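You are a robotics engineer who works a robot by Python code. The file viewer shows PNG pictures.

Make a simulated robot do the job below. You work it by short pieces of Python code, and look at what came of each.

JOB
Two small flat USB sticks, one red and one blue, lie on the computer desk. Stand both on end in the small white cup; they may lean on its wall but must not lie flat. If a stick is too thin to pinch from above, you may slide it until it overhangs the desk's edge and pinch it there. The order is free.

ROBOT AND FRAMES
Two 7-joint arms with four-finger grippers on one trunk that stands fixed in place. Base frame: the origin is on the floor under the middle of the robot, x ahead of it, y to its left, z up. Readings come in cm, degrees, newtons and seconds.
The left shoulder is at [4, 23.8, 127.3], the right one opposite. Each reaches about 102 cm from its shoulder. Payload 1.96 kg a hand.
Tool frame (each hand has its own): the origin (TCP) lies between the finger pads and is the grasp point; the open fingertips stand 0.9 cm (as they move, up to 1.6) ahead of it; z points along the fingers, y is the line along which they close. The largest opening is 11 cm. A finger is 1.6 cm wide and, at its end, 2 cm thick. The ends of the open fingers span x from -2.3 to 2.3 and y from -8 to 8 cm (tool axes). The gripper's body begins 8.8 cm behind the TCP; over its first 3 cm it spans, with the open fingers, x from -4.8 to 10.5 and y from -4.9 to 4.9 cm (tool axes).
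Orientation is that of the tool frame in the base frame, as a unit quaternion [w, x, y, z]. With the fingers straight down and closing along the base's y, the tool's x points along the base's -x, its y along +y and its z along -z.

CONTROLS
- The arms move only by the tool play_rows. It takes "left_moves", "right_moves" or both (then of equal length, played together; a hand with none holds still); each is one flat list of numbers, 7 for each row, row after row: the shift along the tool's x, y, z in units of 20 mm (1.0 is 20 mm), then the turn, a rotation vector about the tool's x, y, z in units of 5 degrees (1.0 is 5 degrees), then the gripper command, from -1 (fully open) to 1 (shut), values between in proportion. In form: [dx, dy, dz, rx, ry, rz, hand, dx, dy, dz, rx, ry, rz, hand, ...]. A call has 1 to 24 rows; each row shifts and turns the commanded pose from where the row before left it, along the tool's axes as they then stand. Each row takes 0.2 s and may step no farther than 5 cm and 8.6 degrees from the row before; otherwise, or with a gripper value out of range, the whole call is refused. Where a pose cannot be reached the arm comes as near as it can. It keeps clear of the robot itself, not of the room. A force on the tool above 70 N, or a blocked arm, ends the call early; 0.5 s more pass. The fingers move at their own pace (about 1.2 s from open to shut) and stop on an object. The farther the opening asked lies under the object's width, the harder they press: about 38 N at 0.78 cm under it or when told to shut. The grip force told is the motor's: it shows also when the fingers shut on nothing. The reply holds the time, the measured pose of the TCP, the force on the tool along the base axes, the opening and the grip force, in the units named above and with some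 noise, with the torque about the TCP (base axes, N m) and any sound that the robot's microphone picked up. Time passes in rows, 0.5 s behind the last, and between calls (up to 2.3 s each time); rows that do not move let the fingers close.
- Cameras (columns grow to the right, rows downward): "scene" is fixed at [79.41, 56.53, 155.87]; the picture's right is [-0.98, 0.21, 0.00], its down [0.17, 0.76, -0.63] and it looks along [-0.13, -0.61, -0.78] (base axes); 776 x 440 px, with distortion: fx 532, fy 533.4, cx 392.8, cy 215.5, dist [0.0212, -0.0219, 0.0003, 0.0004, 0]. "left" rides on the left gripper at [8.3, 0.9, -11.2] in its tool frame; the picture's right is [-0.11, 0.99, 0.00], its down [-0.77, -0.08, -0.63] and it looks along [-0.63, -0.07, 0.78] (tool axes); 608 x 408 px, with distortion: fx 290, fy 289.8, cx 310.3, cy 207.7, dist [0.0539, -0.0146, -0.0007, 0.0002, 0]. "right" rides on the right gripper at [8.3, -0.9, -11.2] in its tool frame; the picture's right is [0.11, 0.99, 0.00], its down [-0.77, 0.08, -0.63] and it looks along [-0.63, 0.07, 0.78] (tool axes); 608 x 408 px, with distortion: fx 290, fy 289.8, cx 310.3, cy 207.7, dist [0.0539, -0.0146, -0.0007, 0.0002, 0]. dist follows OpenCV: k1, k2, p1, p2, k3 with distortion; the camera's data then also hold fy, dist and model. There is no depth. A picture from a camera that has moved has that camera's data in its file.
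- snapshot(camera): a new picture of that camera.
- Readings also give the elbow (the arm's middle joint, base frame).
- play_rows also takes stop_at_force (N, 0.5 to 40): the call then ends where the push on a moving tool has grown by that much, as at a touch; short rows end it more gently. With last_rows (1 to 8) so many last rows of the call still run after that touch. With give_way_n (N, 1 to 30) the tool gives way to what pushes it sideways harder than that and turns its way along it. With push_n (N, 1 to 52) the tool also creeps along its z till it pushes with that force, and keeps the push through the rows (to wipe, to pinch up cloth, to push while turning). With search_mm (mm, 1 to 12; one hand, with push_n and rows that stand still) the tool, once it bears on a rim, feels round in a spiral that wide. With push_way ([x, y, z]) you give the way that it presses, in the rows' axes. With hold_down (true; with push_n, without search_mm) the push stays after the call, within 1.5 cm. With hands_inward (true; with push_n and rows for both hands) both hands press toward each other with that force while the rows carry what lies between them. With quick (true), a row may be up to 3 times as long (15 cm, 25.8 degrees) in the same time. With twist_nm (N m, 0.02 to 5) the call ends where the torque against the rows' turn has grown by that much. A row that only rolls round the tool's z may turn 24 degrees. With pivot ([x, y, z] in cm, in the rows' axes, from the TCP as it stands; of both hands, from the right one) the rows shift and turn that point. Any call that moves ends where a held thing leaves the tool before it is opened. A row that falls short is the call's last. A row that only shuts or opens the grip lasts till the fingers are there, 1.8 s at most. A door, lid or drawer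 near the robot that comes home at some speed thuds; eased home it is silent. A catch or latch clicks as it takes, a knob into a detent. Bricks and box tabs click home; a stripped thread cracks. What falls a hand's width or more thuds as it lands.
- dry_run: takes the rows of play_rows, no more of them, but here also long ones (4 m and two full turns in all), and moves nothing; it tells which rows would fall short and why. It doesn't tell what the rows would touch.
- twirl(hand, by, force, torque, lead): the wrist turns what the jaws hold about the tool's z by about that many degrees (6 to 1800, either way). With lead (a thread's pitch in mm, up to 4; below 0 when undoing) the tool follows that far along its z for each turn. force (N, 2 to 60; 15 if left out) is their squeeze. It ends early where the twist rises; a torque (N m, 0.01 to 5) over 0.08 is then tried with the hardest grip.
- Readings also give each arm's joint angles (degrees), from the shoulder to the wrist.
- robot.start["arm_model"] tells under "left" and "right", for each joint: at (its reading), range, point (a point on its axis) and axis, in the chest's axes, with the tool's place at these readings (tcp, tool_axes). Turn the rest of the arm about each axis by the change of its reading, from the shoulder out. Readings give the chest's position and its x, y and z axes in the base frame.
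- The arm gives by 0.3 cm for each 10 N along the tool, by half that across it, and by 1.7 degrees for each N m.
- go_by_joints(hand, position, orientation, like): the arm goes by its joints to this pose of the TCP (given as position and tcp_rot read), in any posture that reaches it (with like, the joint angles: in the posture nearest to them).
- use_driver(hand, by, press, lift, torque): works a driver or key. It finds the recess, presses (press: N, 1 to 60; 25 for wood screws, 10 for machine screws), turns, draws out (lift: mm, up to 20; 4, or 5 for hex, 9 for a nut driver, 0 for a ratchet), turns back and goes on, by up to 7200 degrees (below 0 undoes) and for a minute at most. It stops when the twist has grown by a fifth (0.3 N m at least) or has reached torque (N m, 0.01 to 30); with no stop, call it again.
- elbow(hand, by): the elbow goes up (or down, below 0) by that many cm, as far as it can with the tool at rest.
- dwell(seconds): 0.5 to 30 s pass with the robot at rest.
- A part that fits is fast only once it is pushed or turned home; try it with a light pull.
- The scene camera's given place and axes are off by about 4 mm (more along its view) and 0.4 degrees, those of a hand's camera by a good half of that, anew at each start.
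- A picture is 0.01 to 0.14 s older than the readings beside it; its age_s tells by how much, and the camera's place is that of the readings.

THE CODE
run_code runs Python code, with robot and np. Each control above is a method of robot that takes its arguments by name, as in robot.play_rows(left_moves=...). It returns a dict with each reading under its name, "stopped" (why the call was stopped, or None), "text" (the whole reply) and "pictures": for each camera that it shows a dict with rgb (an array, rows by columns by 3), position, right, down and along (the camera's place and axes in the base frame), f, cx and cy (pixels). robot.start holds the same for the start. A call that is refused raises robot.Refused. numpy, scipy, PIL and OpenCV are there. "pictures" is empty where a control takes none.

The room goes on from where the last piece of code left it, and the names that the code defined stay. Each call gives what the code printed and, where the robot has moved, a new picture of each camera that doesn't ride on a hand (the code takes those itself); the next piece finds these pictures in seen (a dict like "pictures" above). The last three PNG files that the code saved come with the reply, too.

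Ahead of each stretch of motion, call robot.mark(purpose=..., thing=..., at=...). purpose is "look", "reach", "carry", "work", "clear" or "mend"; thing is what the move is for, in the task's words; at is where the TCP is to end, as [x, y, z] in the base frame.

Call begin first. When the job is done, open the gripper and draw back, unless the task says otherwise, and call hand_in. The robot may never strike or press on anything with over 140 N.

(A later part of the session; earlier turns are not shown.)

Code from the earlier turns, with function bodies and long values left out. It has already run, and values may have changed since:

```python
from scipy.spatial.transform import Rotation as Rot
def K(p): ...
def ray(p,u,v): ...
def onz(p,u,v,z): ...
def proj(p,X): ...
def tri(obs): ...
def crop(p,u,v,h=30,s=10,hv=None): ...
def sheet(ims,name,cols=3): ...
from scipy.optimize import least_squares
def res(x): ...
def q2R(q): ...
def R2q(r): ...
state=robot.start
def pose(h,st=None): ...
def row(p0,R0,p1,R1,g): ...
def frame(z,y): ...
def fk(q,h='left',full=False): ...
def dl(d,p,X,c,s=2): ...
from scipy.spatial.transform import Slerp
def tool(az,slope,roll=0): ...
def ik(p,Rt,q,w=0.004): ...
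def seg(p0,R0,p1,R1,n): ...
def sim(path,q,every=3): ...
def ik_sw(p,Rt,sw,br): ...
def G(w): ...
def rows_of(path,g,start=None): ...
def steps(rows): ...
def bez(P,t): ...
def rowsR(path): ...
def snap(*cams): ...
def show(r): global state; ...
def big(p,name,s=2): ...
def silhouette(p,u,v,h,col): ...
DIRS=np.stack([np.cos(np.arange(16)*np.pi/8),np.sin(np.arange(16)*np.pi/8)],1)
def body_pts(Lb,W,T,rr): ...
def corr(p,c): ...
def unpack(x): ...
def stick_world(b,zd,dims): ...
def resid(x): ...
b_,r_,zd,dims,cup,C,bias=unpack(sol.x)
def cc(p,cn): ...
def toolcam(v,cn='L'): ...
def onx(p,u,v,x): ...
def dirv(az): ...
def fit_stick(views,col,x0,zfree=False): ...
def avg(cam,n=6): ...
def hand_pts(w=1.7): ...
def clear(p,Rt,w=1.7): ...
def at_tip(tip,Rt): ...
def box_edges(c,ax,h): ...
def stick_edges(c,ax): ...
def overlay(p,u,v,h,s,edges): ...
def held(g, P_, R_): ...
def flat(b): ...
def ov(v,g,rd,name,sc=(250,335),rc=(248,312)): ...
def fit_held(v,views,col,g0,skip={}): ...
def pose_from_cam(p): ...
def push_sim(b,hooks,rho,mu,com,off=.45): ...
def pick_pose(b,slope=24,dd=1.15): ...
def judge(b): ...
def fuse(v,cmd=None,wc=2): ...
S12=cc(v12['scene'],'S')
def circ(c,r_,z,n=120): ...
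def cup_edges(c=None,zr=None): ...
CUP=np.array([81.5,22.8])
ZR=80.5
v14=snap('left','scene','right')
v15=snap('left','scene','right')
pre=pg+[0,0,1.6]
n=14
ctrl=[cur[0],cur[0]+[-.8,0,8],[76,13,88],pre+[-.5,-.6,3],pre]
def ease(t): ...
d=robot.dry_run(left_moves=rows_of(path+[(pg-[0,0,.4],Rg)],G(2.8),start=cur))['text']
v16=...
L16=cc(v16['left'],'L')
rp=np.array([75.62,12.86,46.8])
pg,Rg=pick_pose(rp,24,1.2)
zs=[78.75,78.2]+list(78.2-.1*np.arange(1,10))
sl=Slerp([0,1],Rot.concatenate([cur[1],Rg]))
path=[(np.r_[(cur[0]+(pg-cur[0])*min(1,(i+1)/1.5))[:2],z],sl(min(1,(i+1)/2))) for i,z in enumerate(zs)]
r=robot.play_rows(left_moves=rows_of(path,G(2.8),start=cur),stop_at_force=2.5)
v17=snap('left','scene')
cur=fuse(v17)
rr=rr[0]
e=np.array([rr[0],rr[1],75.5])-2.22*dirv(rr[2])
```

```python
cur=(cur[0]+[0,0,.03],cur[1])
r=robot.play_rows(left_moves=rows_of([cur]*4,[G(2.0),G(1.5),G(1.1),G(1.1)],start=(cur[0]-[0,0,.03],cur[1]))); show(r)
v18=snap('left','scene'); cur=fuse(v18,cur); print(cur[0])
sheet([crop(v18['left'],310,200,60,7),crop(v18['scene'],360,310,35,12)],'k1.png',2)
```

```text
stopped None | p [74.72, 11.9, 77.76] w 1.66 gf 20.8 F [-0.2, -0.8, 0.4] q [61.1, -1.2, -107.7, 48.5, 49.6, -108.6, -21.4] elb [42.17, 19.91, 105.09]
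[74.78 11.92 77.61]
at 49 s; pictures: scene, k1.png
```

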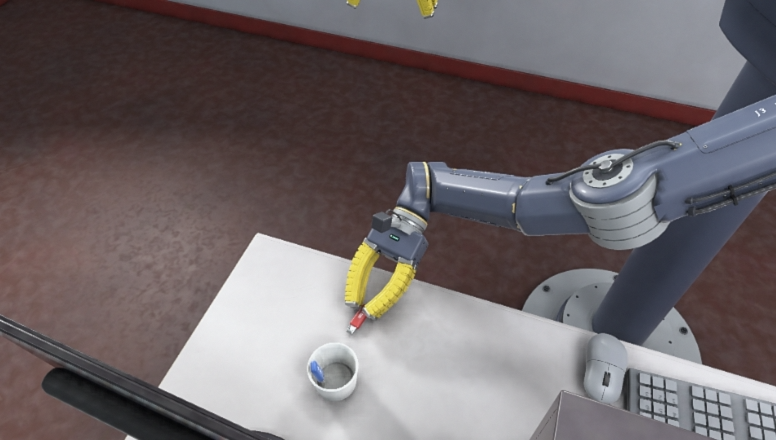

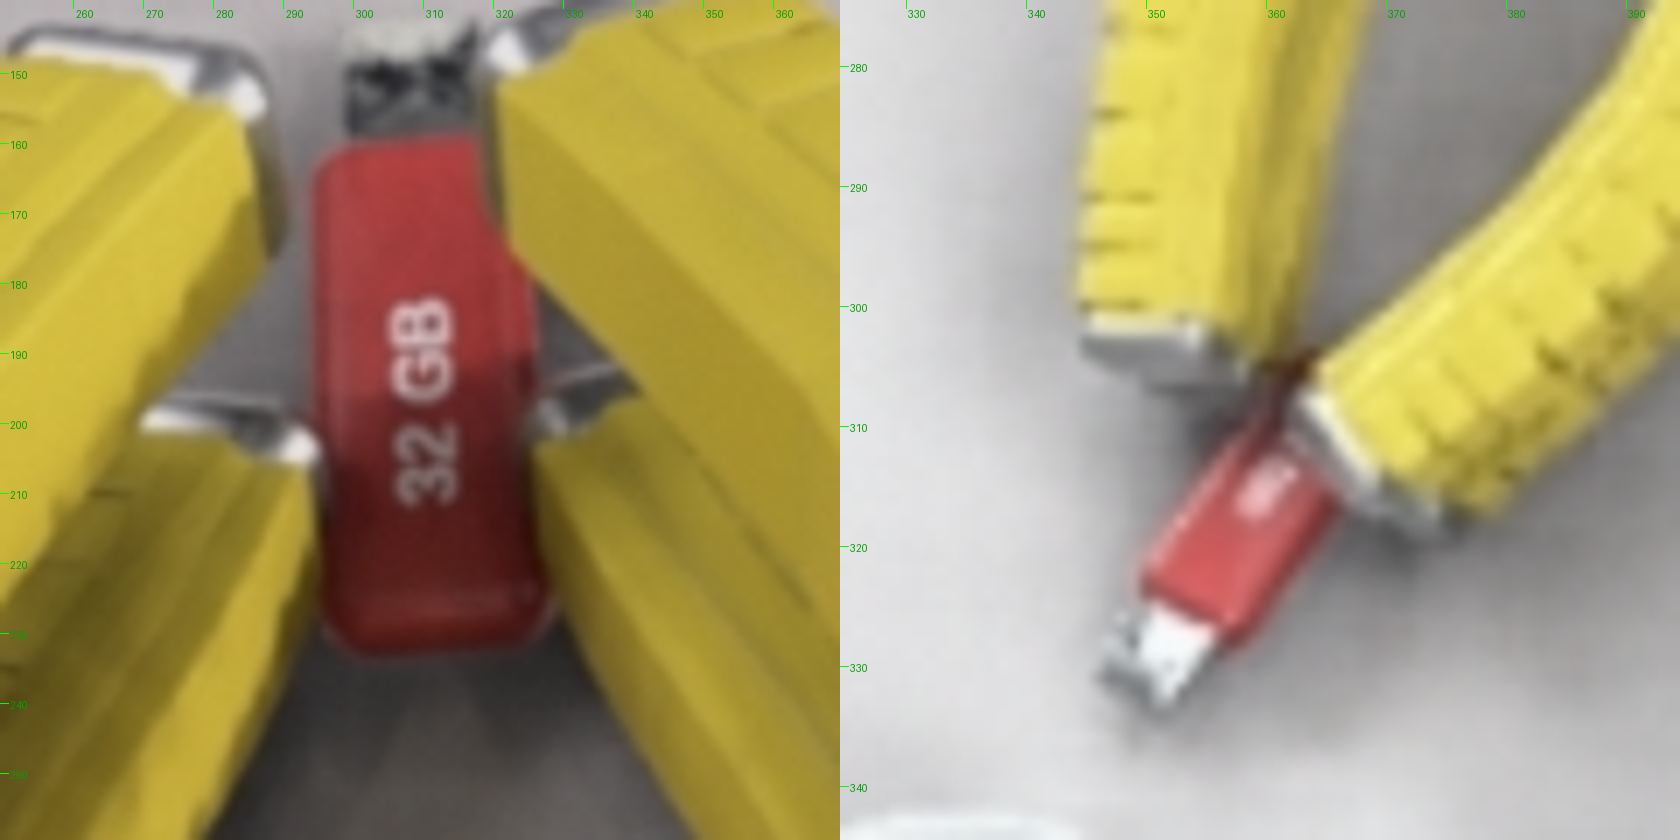

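```python
tipT=np.array([0.09,0,5.27]); g=np.r_[tipT-3.52*np.array([np.sin(np.radians(24)),0,np.cos(np.radians(24))]),-24,0]
def finger_pts(w):
    P=[]
    for x in np.r_[np.linspace(-2.3,-.7,9),np.linspace(.7,2.3,9)]:
        for s in np.linspace(0,1,8):
            for b in (0,.5,1,1.5,2):
                y=w/2+1.75*s+.5*b; z=.95+.65*s-b*.87
                P+=[[x,y,z],[x,-y,z]]
    return np.array(P)
def rim_gap(p,R_,w):
    X=R_.apply(finger_pts(w))+p; rr=np.linalg.norm(X[:,:2]-CUP,axis=1); dz=X[:,2]-ZR
    mid=3.6+np.minimum(dz,0)*.12
    return np.hypot(np.maximum(np.abs(rr-mid)-.15,0),np.maximum(dz,0)).min()
PSI=15
for sg,rho in [(51,-1.4),(51,-1.2),(50,-1.2),(49,-1.0),(52,-1.2)]:
    print(sg,rho,[(z,round(min(rim_gap(*at_tip(np.r_[CUP+rho*dirv(PSI)[:2],z],tool(PSI,sg,0)),w) for w in(1.7,2.4)),2)) for z in (76.6,76.8,77,77.2,77.4)])
Rk=tool(PSI,51,-360); foot=np.r_[CUP-1.25*dirv(PSI)[:2],79.6]
t0=cur[0]+cur[1].apply(tipT); n=23
ctrl=[t0,t0+[-.3,-.3,8],[78.5,17.5,86],foot+[0,0,7],foot]
def prof(t): return np.clip((t-.04)/.96,0,1)
path=[at_tip(bez(ctrl,t),tool(46.8-(46.8-PSI)*prof(t),24+27*min(1,prof(t)*1.3),-180-180*prof(t))) for t in np.arange(1,n+1)/n]
for p_,R_ in path[::2]:
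    tp=p_+R_.apply(tipT); print(tp,round(np.linalg.norm(tp[:2]-CUP),1),clear(p_,R_))
print(steps(rows_of(path,0,start=cur)))
endp=at_tip([foot[0],foot[1],77],Rk)
d=robot.dry_run(left_moves=rows_of(path+[endp],G(1.1),start=cur))['text'];print(d)
q=sim(path+[endp],np.array(state['left_joint angles']),4)
```

```text
51 -1.4 [(76.6, np.float64(0.0)), (76.8, np.float64(0.0)), (77, np.float64(0.07)), (77.2, np.float64(0.21)), (77.4, np.float64(0.37))]
51 -1.2 [(76.6, np.float64(0.0)), (76.8, np.float64(0.0)), (77, np.float64(0.0)), (77.2, np.float64(0.12)), (77.4, np.float64(0.29))]
50 -1.2 [(76.6, np.float64(0.0)), (76.8, np.float64(0.0)), (77, np.float64(0.0)), (77.2, np.float64(0.12)), (77.4, np.float64(0.29))]
49 -1.0 [(76.6, np.float64(0.0)), (76.8, np.float64(0.0)), (77, np.float64(0.0)), (77.2, np.float64(0.06)), (77.4, np.float64(0.2))]
52 -1.2 [(76.6, np.float64(0.0)), (76.8, np.float64(0.0)), (77, np.float64(0.0)), (77.2, np.float64(0.13)), (77.4, np.float64(0.3))]
[78.06 15.45 76.89] 8.1 [ 1.1  6.4 24.3]
[78.05 15.58 79.19] 8.0 [ 3.1  6.6 24.1]
[78.12 15.94 81.07] 7.6 [ 4.9  6.9 23.7]
[78.28 16.5  82.54] 7.1 [ 6.6  7.  22.5]
[78.5  17.24 83.64] 6.3 [ 8.1  7.1 21.2]
[78.78 18.11 84.36] 5.4 [ 9.4  7.  19.8]
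[79.1  19.06 84.71] 4.4 [10.   6.7 18.5]
[79.43 20.04 84.65] 3.5 [10.   6.2 17.4]
[79.75 20.95 84.17] 2.5 [ 9.7  5.6 16.5]
[80.03 21.73 83.2 ] 1.8 [ 8.9  4.6 15.2]
[80.22 22.27 81.7 ] 1.4 [ 7.7  3.4 14.2]
[80.29 22.48 79.6 ] 1.3 [ 6.   1.9 13.8]
(np.float64(1.3549162074928631), np.float64(7.820279605116001))
every row is in reach
3 [74.66 12.57 82.66] [  63.    7.  -98.   66.   50. -115.   -1.] err 0.00 elb [ 43.  26. 107.] wr [60. -1. 94.]
7 [74.95 14.21 86.14] [  62.   15.  -88.   77.   48. -113.   20.] err 0.00 elb [ 43.  32. 107.] wr [60.  3. 99.]
11 [75.6  16.49 88.08] [  60.   20.  -78.   82.   48. -108.   37.] err 0.00 elb [ 41.  36. 106.] wr [ 61.   8. 103.]
15 [76.47 18.96 88.41] [  57.   23.  -68.   83.   49. -102.   54.] err 0.00 elb [ 40.  38. 105.] wr [ 63.  12. 105.]
19 [77.08 20.92 86.67] [ 52.  24. -60.  81.  47. -95.  71.] err 0.00 elb [ 38.  39. 103.] wr [ 64.  16. 104.]
23 [77.16 21.64 81.15] [ 46.  23. -55.  77.  39. -84.  85.] err 0.00 elb [ 36.  38. 100.] wr [63. 18. 99.]
at 49 s; pictures: scene
```

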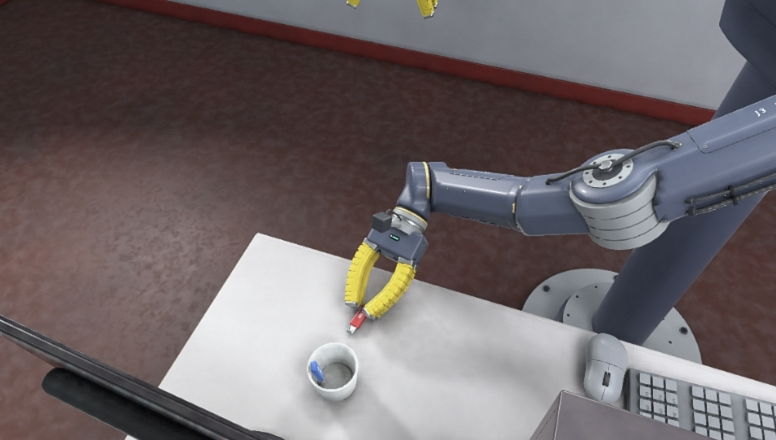

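```python
def stand(x):
    # foot x,y,z, lean azimuth, lean, twist
    a,l=np.radians(x[3:5]); up=np.array([np.cos(a)*np.sin(l),np.sin(a)*np.sin(l),np.cos(l)])
    w=np.array([-np.sin(a),np.cos(a),0]); w=Rot.from_rotvec(up*np.radians(x[5])).apply(w)
    ax=np.stack([-up,w,np.cross(-up,w)],1); return np.array(x[:3])+3.52*up,ax
def fit_stand(views,col,x0):
    sp=[(silhouette(p,u,w,h,col)@DIRS.T).max(0) for p,u,w,h,_ in views]
    def f(x):
        c_,ax=stand(x); X=body_pts(*dims)@ax.T+c_; out=[]
        for (p,u,w,h,sk),s_ in zip(views,sp):
            e=(proj(p,X)@DIRS.T).max(0)-.1-s_; e[sk]=0; out+=list(e)
        return np.r_[out,(x[2]-75.3)/.15]
    s=least_squares(f,x0,loss='soft_l1'); return s.x,s.fun
v15['pose']=v14['pose']; p=dict(v15['left']); 
for k in('position','right','down','along'): p[k]=v14['left'][k]
L15=cc(p,'L'); S18=cc(v18['scene'],'S')
xb,e=fit_stand([(S18,317,371,16,[]),(L15,309,139,28,[])],'b',[83,22.8,75.3,0,12,0]); print(xb,np.abs(e).max())
E=cup_edges()+[(stick_edges(*stand(xb)),(0,255,0))]
sheet([overlay(S18,330,371,30,12,E),overlay(L15,309,150,45,8,E),overlay(L16,290,45,45,8,E),overlay(cc(v16['right'],'R'),311,328,24,15,E)],'m1.png',2)
```

```text
[83.23 22.46 75.37  0.99 11.12 -5.53] 0.828439436829278
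at 49 s; pictures: m1.png
```

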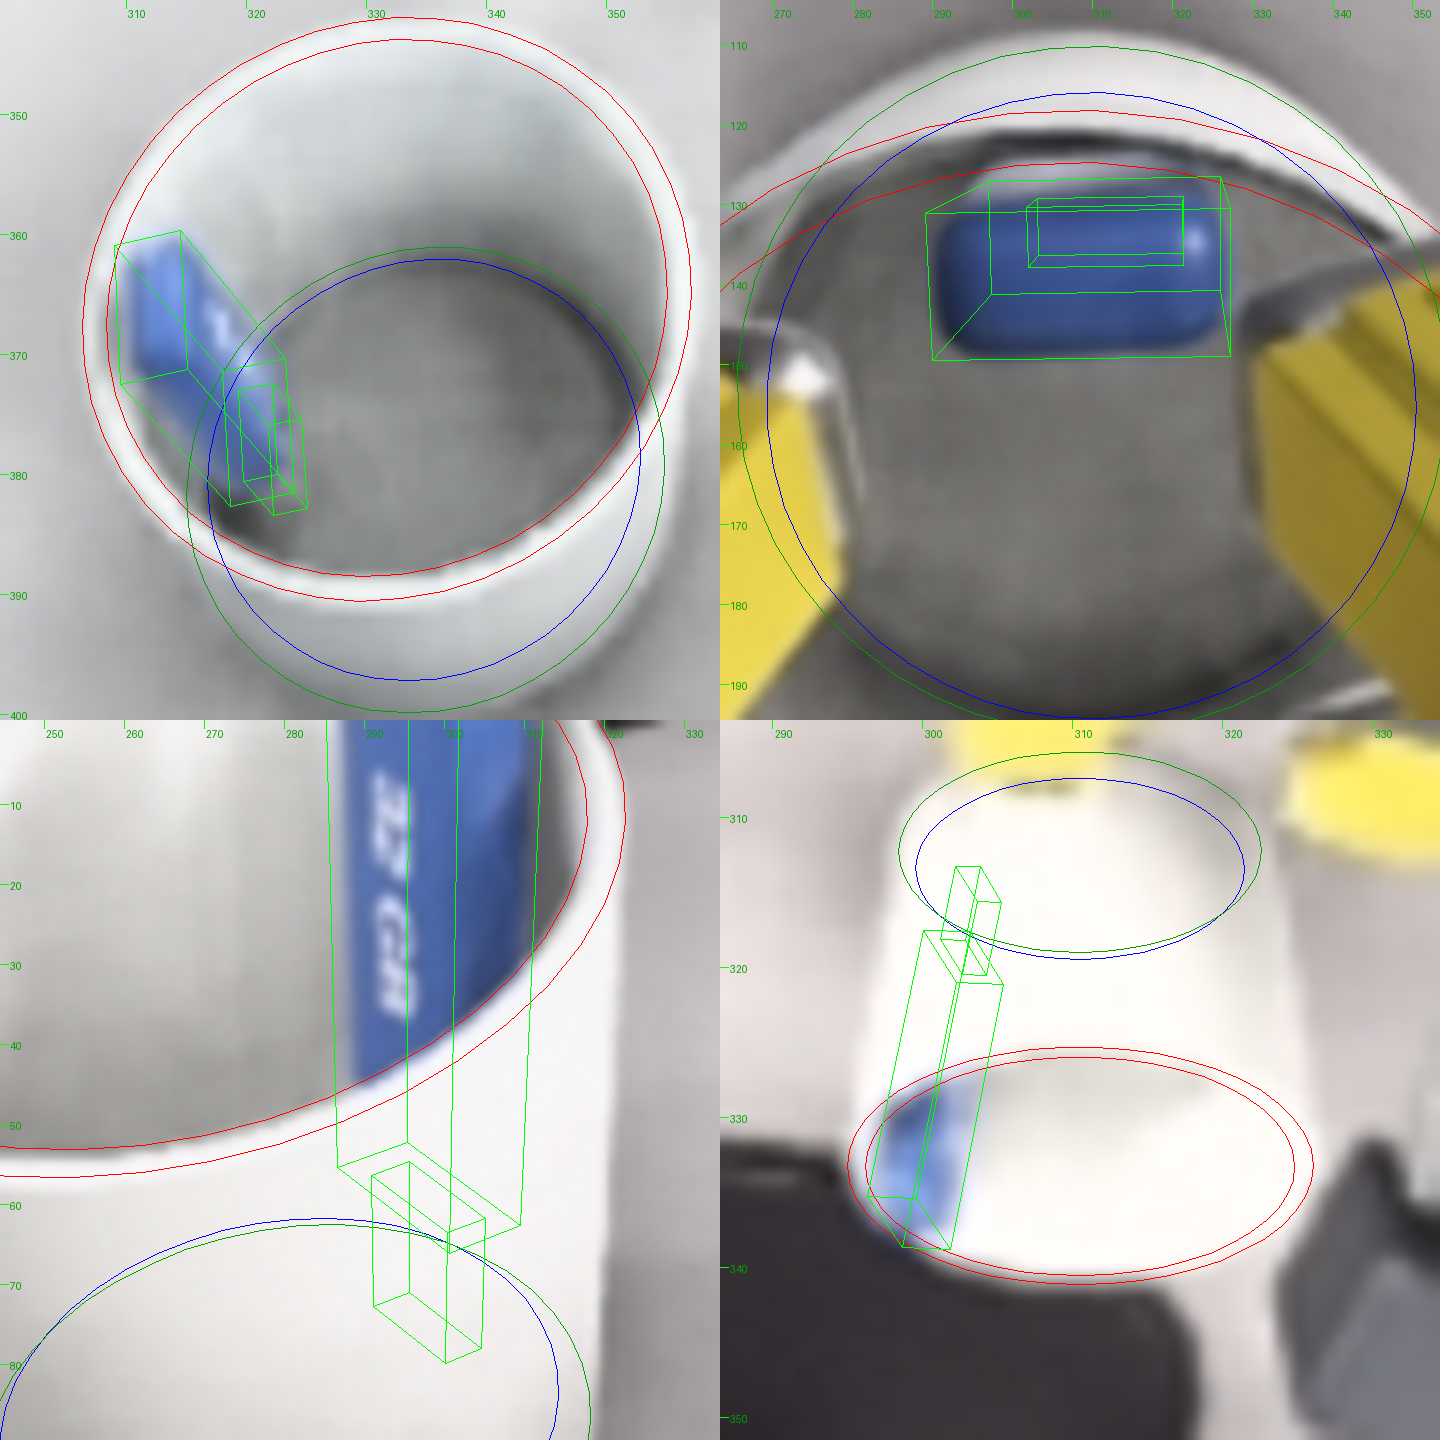

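View /workdir/runs/start0/m1.png

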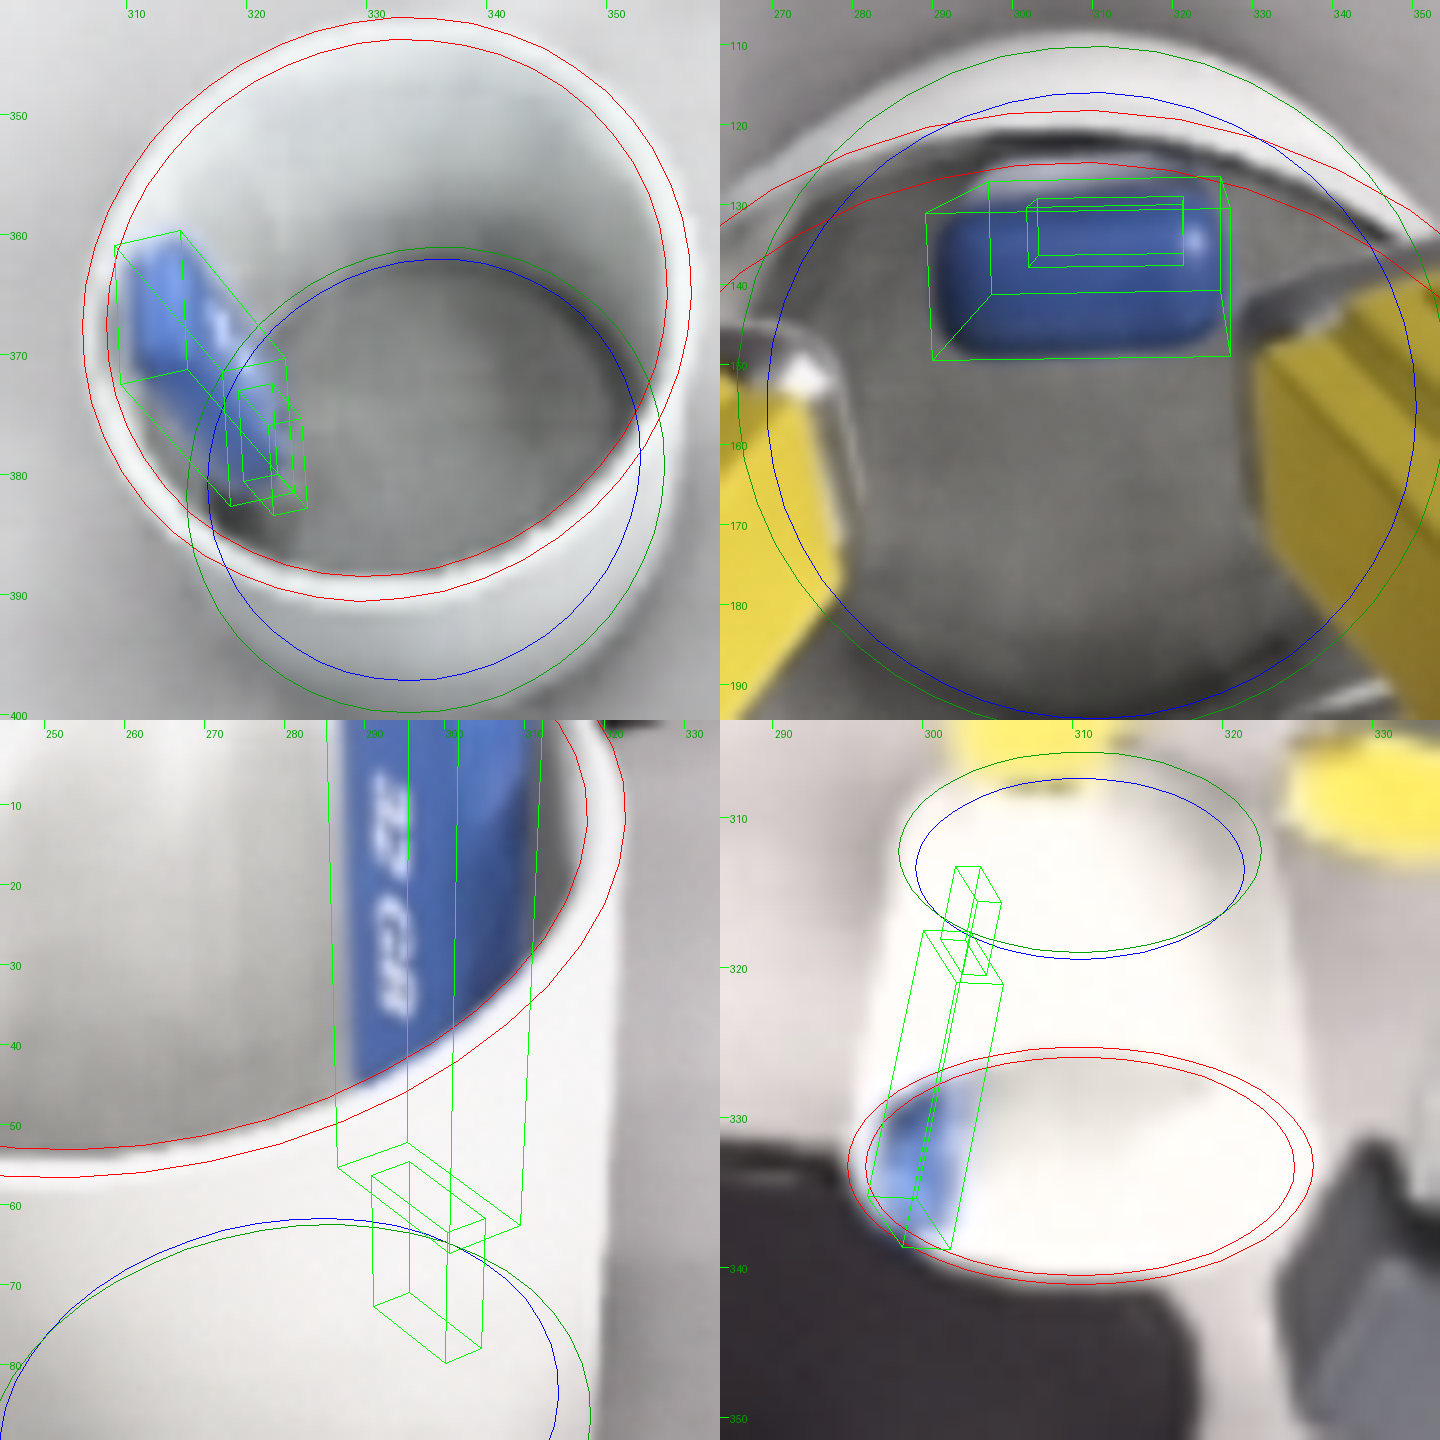

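```python
Rk=tool(PSI,50,-360); foot=np.r_[CUP-1.15*dirv(PSI)[:2],79.6]
ctrl=[t0,t0+[-.3,-.3,8],[78.5,17.5,86],foot+[0,0,7],foot]
path=[at_tip(bez(ctrl,t),tool(46.8-(46.8-PSI)*prof(t),24+26*min(1,prof(t)*1.3),-180-180*prof(t))) for t in np.arange(1,n+1)/n]
endp=at_tip([foot[0],foot[1],77.3],Rk)
robot.mark(purpose='carry',thing='red USB stick',at=[float(x) for x in endp[0]])
r=robot.play_rows(left_moves=rows_of(path,G(1.1),start=cur)); show(r)
v19=snap('left','scene','right'); cur=fuse(v19,None if r['stopped'] else path[-1]); print(cur[0],cur[0]+cur[1].apply(tipT))
E=cup_edges()+[(stick_edges(*held(g,*cur)),(0,255,0))]
sheet([overlay(cc(v19['left'],'L'),305,170,90,4,E),overlay(cc(v19['scene'],'S'),340,360,36,10,E),overlay(cc(v19['right'],'R'),315,332,30,12,E)],'n1.png')
big(v19['left'],'n2.png')
```

```text
stopped None | p [77.23, 21.77, 83.52] w 1.66 gf 20.2 F [0.4, -0.1, -0.8] q [46.9, 23.6, -54.5, 79.7, 40.4, -86.9, 85.6] elb [35.89, 38.91, 100.27]
[77.22 21.68 83.62] [80.43 22.53 79.54]
at 54 s; pictures: scene, n2.png
```

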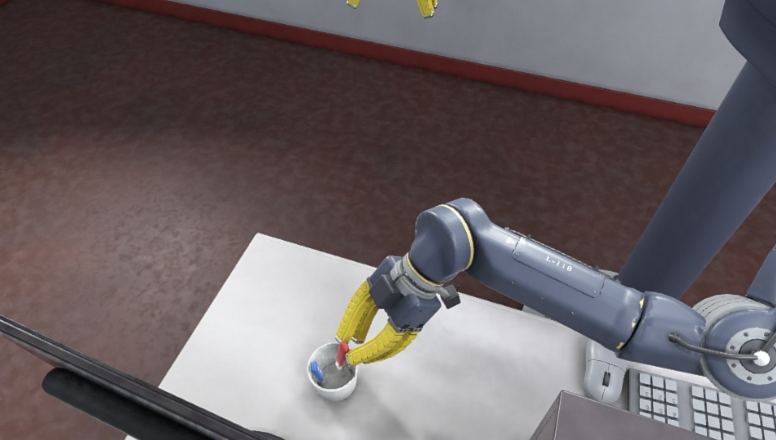

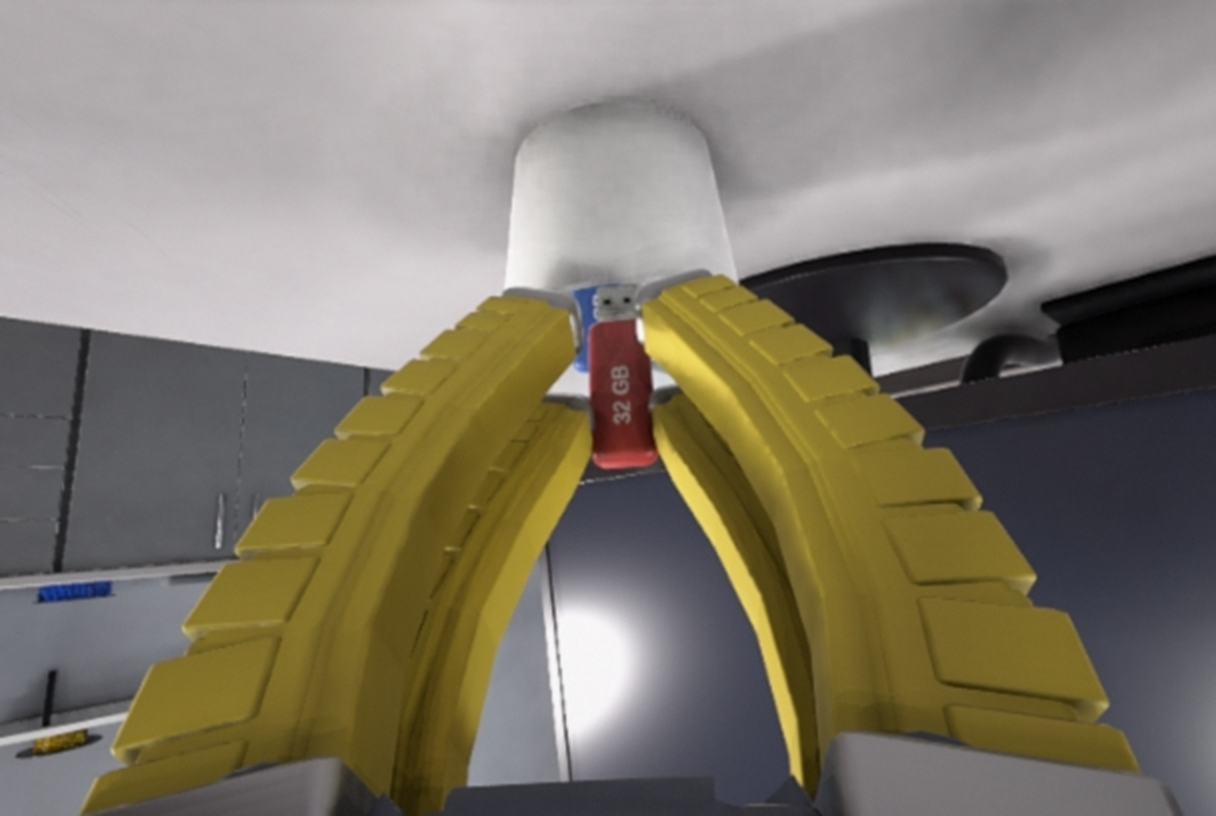

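View /workdir/runs/start0/n1.png

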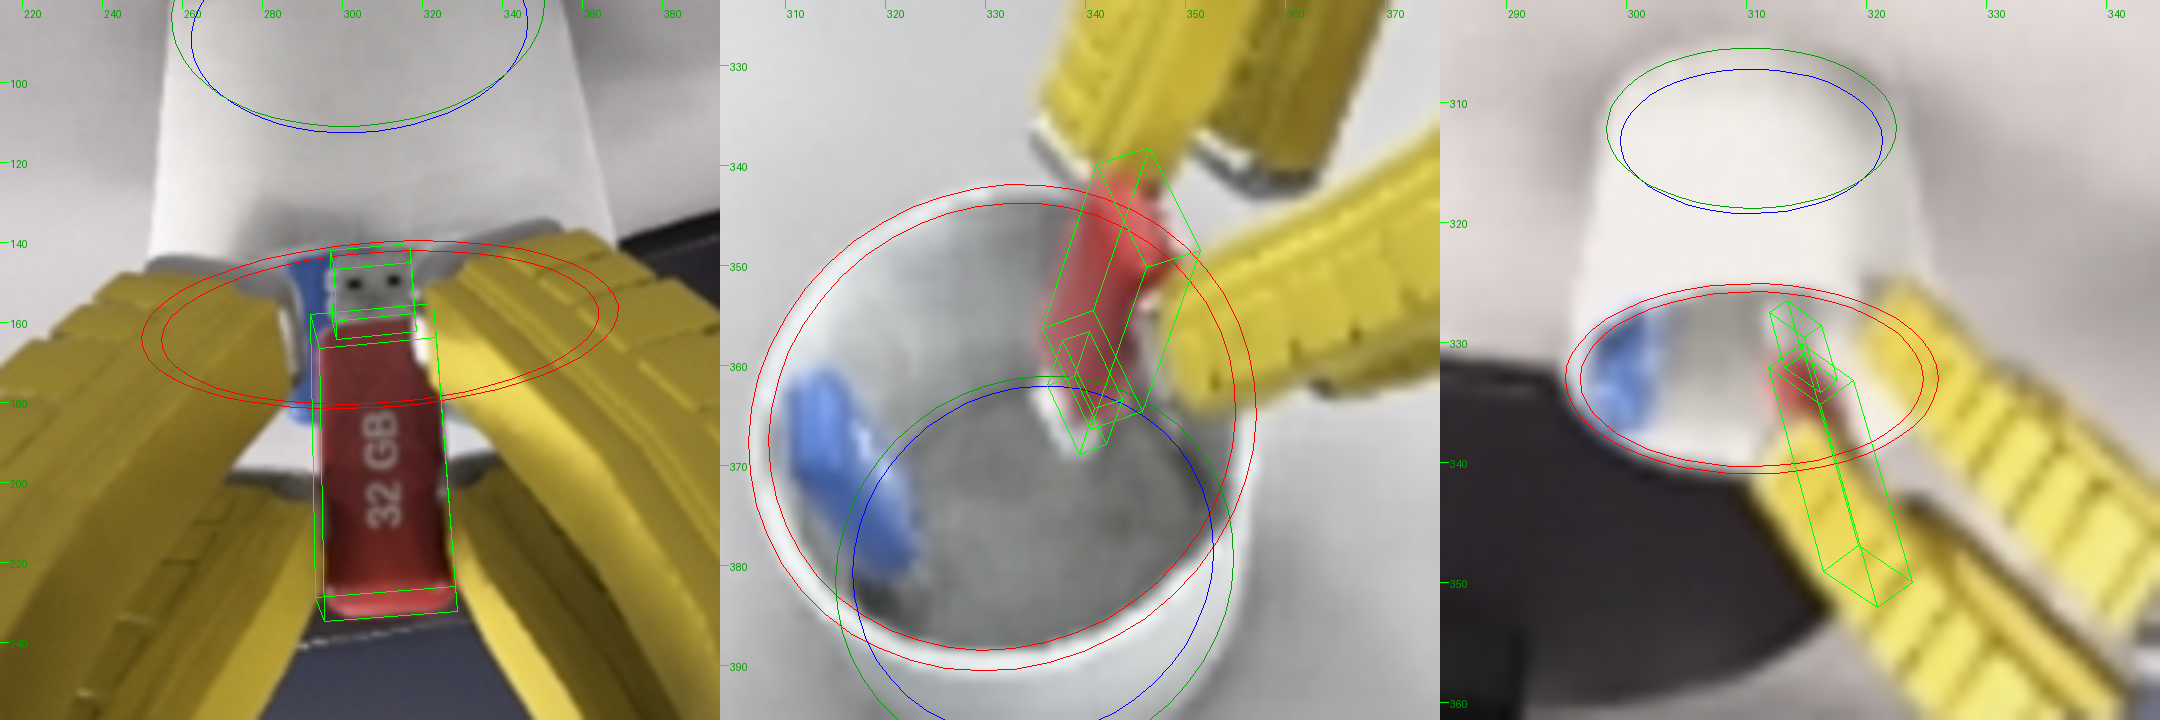

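```python
fxy=CUP-1.3*dirv(PSI)[:2]
dn=[at_tip([*fxy,z],Rk) for z in (78.8,78.05,77.55,77.27)]
r=robot.play_rows(left_moves=rows_of(dn,G(1.1),start=cur),stop_at_force=2.2); show(r)
v20=snap('left','scene'); cur=fuse(v20,None if r['stopped'] else dn[-1]); print(cur[0],cur[0]+cur[1].apply(tipT))
if r['stopped'] is None:
    robot.mark(purpose='clear',thing='red USB stick',at=[float(x) for x in cur[0]])
    r=robot.play_rows(left_moves=[0,0,0,0,0,0,G(2.3)]*2); show(r)
v21=snap('left','scene','right')
sheet([crop(v20['left'],305,190,70,5),crop(v21['left'],305,190,70,5),crop(v20['scene'],338,365,35,10),crop(v21['scene'],338,365,35,10)],'o1.png',2)
```

```text
stopped None | p [77.13, 21.83, 81.36] w 1.66 gf 20.5 F [-0.4, -0.7, 0.3] q [46.4, 23.1, -56.0, 77.4, 38.9, -84.5, 86.0] elb [35.58, 38.68, 99.74]
[77.07 21.7  81.35] [80.26 22.57 77.25]
stopped None | p [77.12, 21.82, 81.36] w 2.42 gf 4.3 F [-0.6, 0.3, 0.4] q [46.4, 23.1, -56.0, 77.4, 38.9, -84.5, 86.0] elb [35.58, 38.68, 99.74]
at 56 s; pictures: scene, o1.png
```

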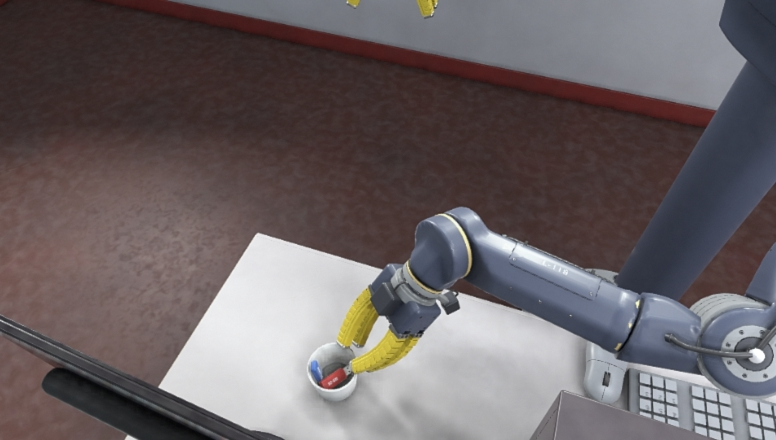

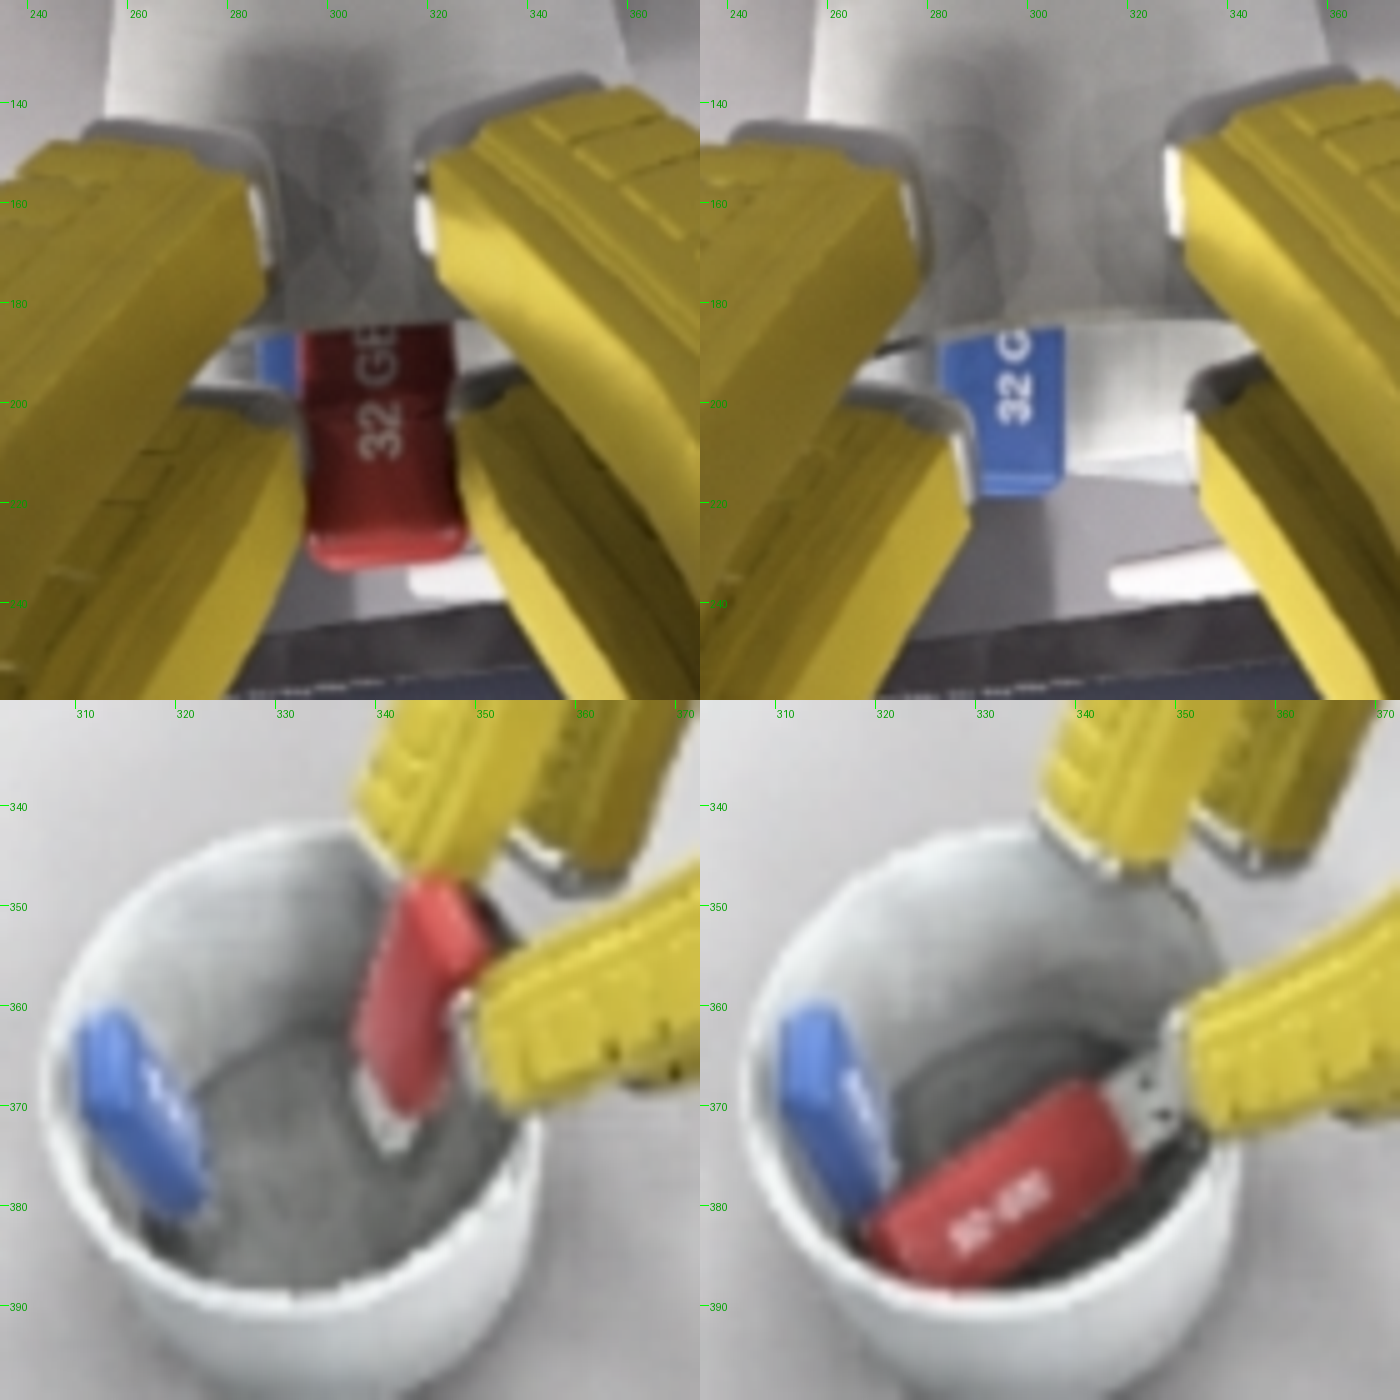

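```python
S21=cc(avg('scene',8),'S'); p=dict(v21['left'])
for k in('position','right','down','along'): p[k]=v20['left'][k]
L21=cc(p,'L')
def f(x):
    c_,ax=stand(x); X=body_pts(*dims)@ax.T+c_
    e=(proj(S21,X)@DIRS.T).max(0)-.1-spr; e[[3,4,5,6]]*=.2
    holes=proj(S21,[c_+ax[:,0]*3.0+ax[:,1]*s_*.3+ax[:,2]*.22*np.sign(ax[2,2]) for s_ in(-1,1)]).mean(0)-[348,369.3]
    return np.r_[e,holes,(x[2]-75.5)/.1,x[5]/10]
spr=(silhouette(S21,332,378,20,'r')@DIRS.T).max(0)
for l0 in (55,70,85):
    s=least_squares(f,[79,22,75.5,15,l0,0],loss='soft_l1'); print(s.x,s.cost)
xr=s.x; c_,ax=stand(xr); print('red end',c_-ax[:,0]*2.22,'radial',np.linalg.norm((c_-ax[:,0]*2.22)[:2]-CUP),np.linalg.norm(xr[:2]-CUP))
xb2,e=fit_stand([(S21,317,371,16,[])],'b',xb); print(xb2, fit_stand([(S18,317,371,16,[])],'b',xb)[0])
E=cup_edges()+[(stick_edges(*stand(xb)),(0,255,0)),(stick_edges(*stand(xr)),(0,0,0))]
sheet([overlay(S21,333,371,30,14,E),crop(S21,333,371,30,14),crop(S18,333,371,30,14),overlay(L21,305,200,42,10,E)],'p1.png',2)
```

```text
[78.8  21.52 75.5  29.29 74.69 -6.48] 1.8213151771445477
[78.8  21.52 75.5  29.29 74.69 -6.48] 1.821315176573694
[ 78.64  21.5   75.5   15.25 108.2   -2.64] 1.2283286630582453
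red end [83.9  22.94 73.71] radial 2.408073153914133 3.138166682187936
[ 83.8   22.15  75.3   29.42   4.35 -41.47] [83.37 22.39 75.3   3.26  8.52 -4.88]
at 56 s; pictures: p1.png
```

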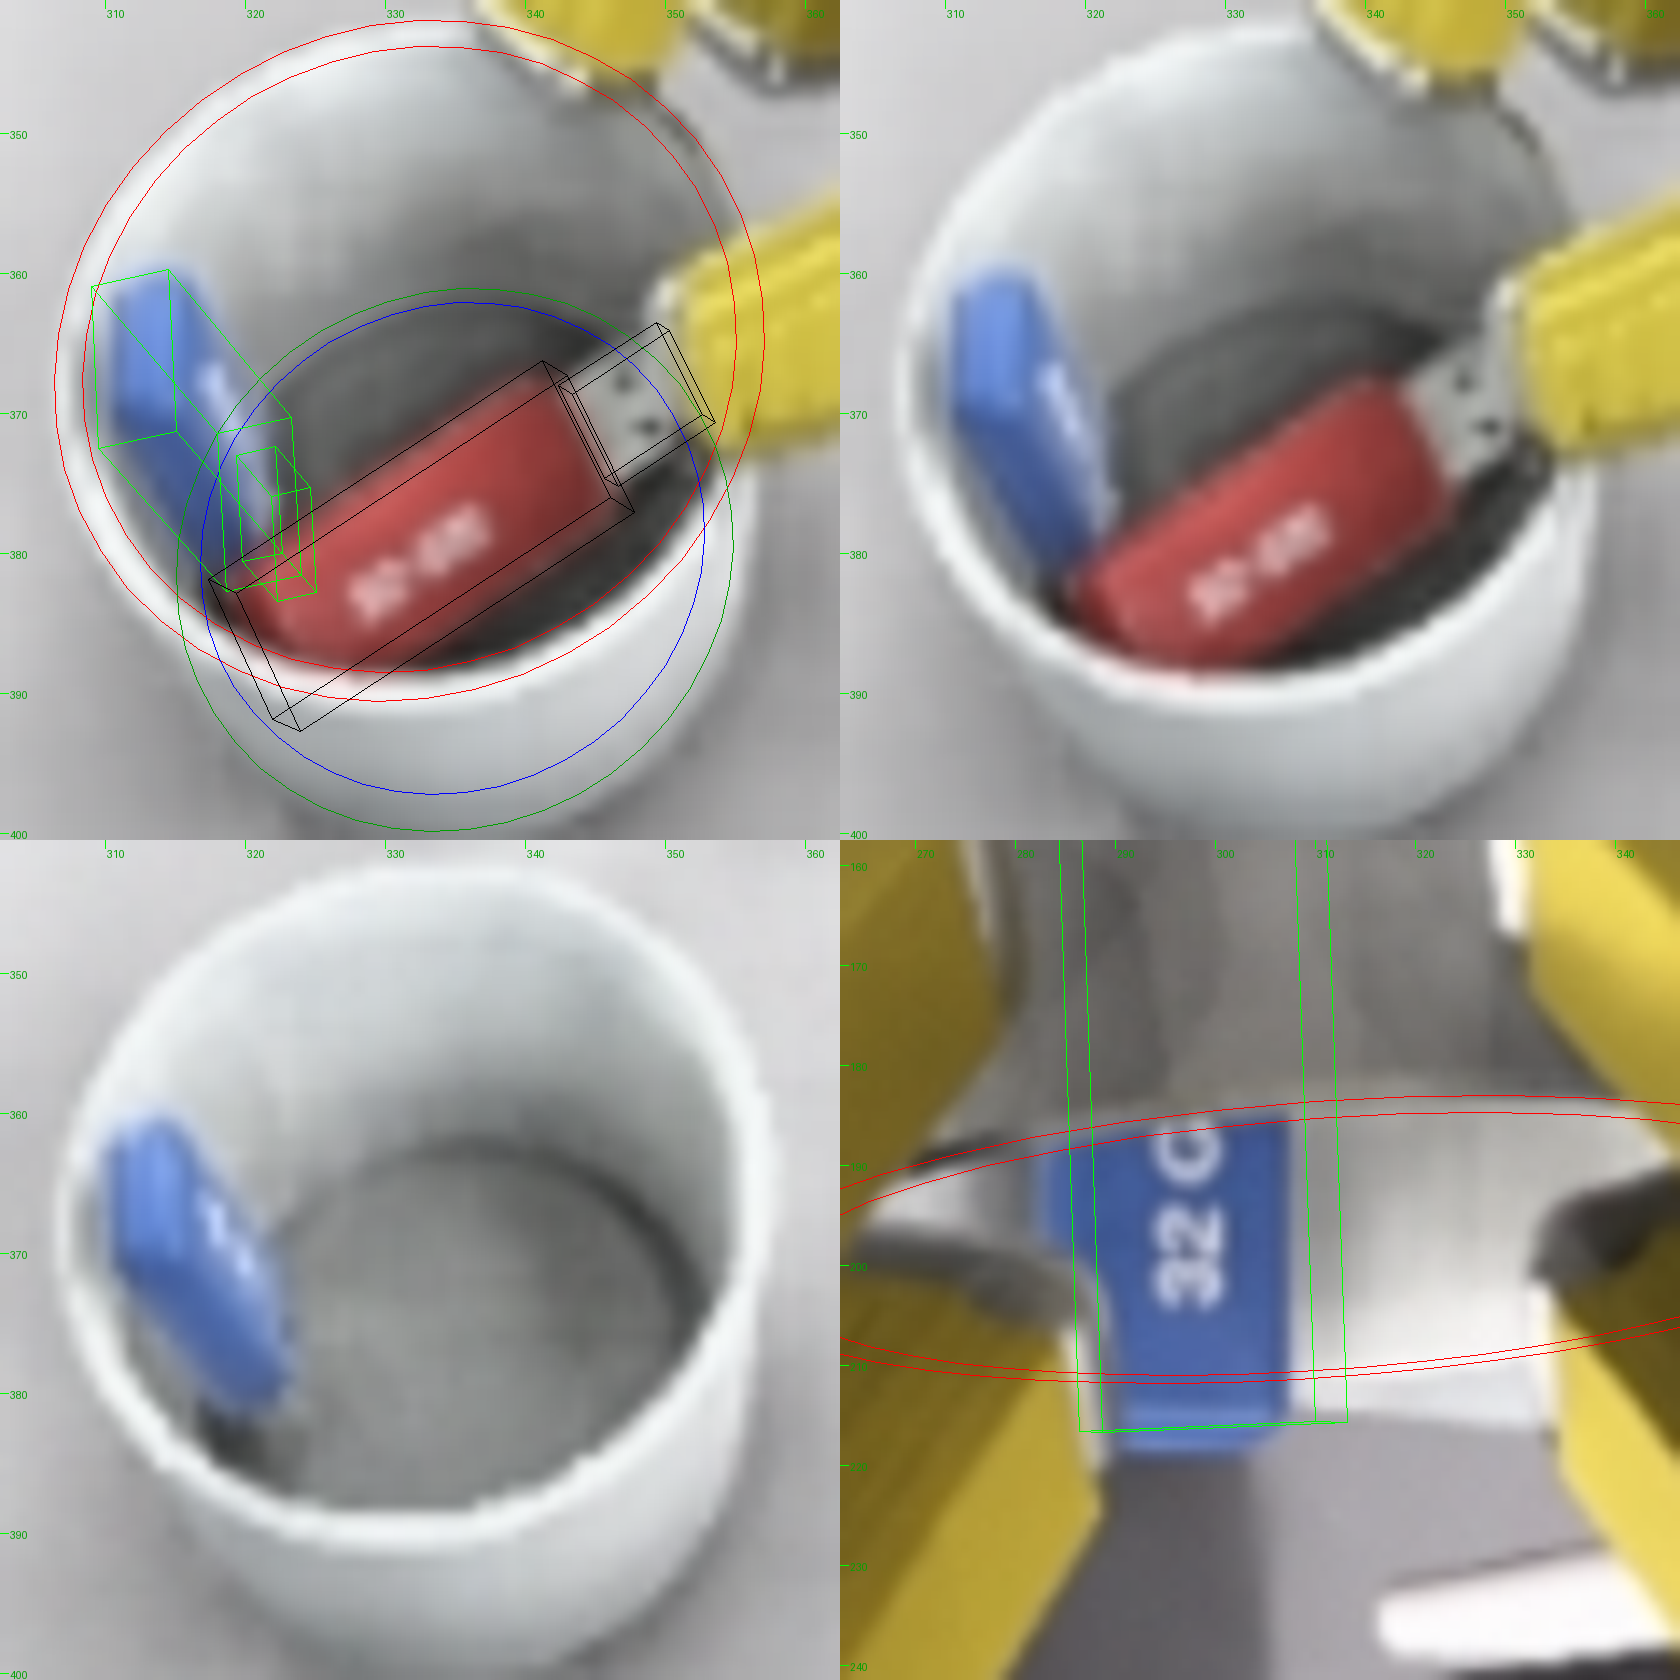

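```python
SG=40
Rc_=tool(PSI,SG,-360); cross=np.r_[CUP,80.2]; pcup=cross+Rc_.apply([0,0,.8]); print(pcup)
def cup_in_tool(): return Rc_.inv().apply(np.r_[CUP,75.05]-pcup),Rc_.inv()
cb_,cR=cup_in_tool()
def cup_pts(p,R_):
    X=np.r_[circ([0,0],3.1,0,24),circ([0,0],3.75,5.45,24)]
    return p+R_.apply(cb_+cR.apply(X))
def tilt(R_): return np.degrees(np.arccos((R_*cR).apply([0,0,1])[2]))
def hand_desk(p,R_,w): return clear(p,R_,w)[0]
up=(cur[0]+[-.4,-.1,.8],cur[1])
appr=[up]*4+[(bez([up[0],pcup+[-1.5,-.4,1.8],pcup],t),tool(PSI,50-10*t,-360)) for t in np.arange(1,6)/5]
print([hand_desk(*x,9.5) for x in appr])
POUR=np.array([80.5,15.5,79.6]); n=23
rollp=[(bez([pcup,pcup+[0,0,6],[81,17,87],POUR+[0,0,1.2]],t),tool(PSI,SG+15*min(1,2*t),-360+180*prof(t))) for t in np.arange(1,n+1)/n]
for p_,R_ in rollp[::2]: print(p_,'tilt',round(tilt(R_)),'cup low',round(cup_pts(p_,R_)[:,2].min()-75.05,1),'hand',clear(p_,R_,7.3))
print(steps(rows_of(rollp,0,start=(pcup,Rc_))))
pour=[(POUR+[0,0,dz],tool(PSI,s_,-180)) for s_,dz in[(45,.2),(35,-.4),(25,-.8),(15,-.6),(8,.3)]]
for p_,R_ in pour: print(p_,'tilt',round(tilt(R_)),'cup low',round(cup_pts(p_,R_)[:,2].min()-75.05,1),'hand',clear(p_,R_,7.3))
allp=[appr[0],appr[6],appr[-1]]+rollp[2::3]+[rollp[-1]]+pour
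print(robot.dry_run(left_moves=rows_of(allp,G(7),start=cur))['text'])
q=sim(allp,np.array(state['left_joint angles']),2)
```

```text
[82.09 22.96 79.69]
[np.float64(4.4), np.float64(4.4), np.float64(4.4), np.float64(4.4), np.float64(4.1), np.float64(3.6), np.float64(3.1), np.float64(2.5), np.float64(1.8)]
[82.09 22.93 80.44] tilt 1 cup low 0.7 hand [2.6 0.  8.2]
[82.04 22.68 81.79] tilt 13 cup low 1.6 hand [2.9 0.  8.3]
[81.95 22.22 82.91] tilt 25 cup low 2.5 hand [3.3 0.  9. ]
[81.84 21.6  83.78] tilt 36 cup low 3.4 hand [3.8 0.  9.4]
[81.69 20.85 84.41] tilt 46 cup low 4.2 hand [4.4 0.3 9.9]
[81.53 20.01 84.77] tilt 54 cup low 4.8 hand [ 5.1  0.8 11. ]
[81.35 19.13 84.86] tilt 62 cup low 5.4 hand [ 5.2  0.6 11.5]
[81.17 18.25 84.66] tilt 70 cup low 5.6 hand [ 4.9  0.6 12. ]
[80.98 17.4  84.17] tilt 76 cup low 5.5 hand [ 4.6  0.4 13.4]
[80.81 16.63 83.37] tilt 81 cup low 5.1 hand [ 4.2  0.2 13.7]
[80.64 15.99 82.25] tilt 84 cup low 4.2 hand [ 3.7  0.  14.8]
[80.5 15.5 80.8] tilt 85 cup low 2.7 hand [ 3.1  0.  15.3]
(np.float64(0.8002230061563462), np.float64(8.255688438832603))
[80.5 15.5 79.8] tilt 95 cup low 1.6 hand [ 2.   0.  15.3]
[80.5 15.5 79.2] tilt 105 cup low 0.9 hand [ 1.3  0.  15.4]
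[80.5 15.5 78.8] tilt 115 cup low 0.6 hand [ 1.   0.  15.6]
[80.5 15.5 79. ] tilt 125 cup low 0.9 hand [ 1.3  0.  15.8]
[80.5 15.5 79.9] tilt 132 cup low 2.0 hand [ 1.3  0.  16. ]
every row is in reach
1 [80.5  22.55 80.94] [ 48.  22. -58.  71.  30. -74.  85.] err 0.00 elb [ 36.  38. 100.] wr [65. 18. 97.]
3 [82.04 22.68 81.79] [ 52.  22. -65.  68.  33. -72.  71.] err 0.00 elb [ 38.  38. 103.] wr [66. 18. 98.]
5 [81.69 20.85 84.41] [ 62.  23. -76.  68.  51. -76.  25.] err 0.00 elb [ 41.  38. 108.] wr [ 68.  17. 102.]
7 [81.17 18.25 84.66] [ 68.  21. -86.  67.  60. -76. -20.] err 0.00 elb [ 43.  37. 111.] wr [ 69.  15. 103.]
9 [80.64 15.99 82.25] [ 71.  19. -97.  65.  61. -70. -64.] err 0.00 elb [ 44.  35. 113.] wr [ 68.  13. 101.]
11 [80.5 15.5 79.8] [  68.   18. -101.   66.   45.  -68.  -68.] err 0.00 elb [ 44.  34. 111.] wr [65. 11. 96.]
13 [80.5 15.5 78.8] [  62.   16. -103.   65.   18.  -75.  -47.] err 0.00 elb [ 42.  33. 106.] wr [61. 10. 88.]
15 [80.5 15.5 79.9] [  58.   14. -105.   59.    1.  -83.  -33.] err 0.00 elb [ 41.  31. 103.] wr [59. 10. 83.]
at 56 s; pictures: scene
```

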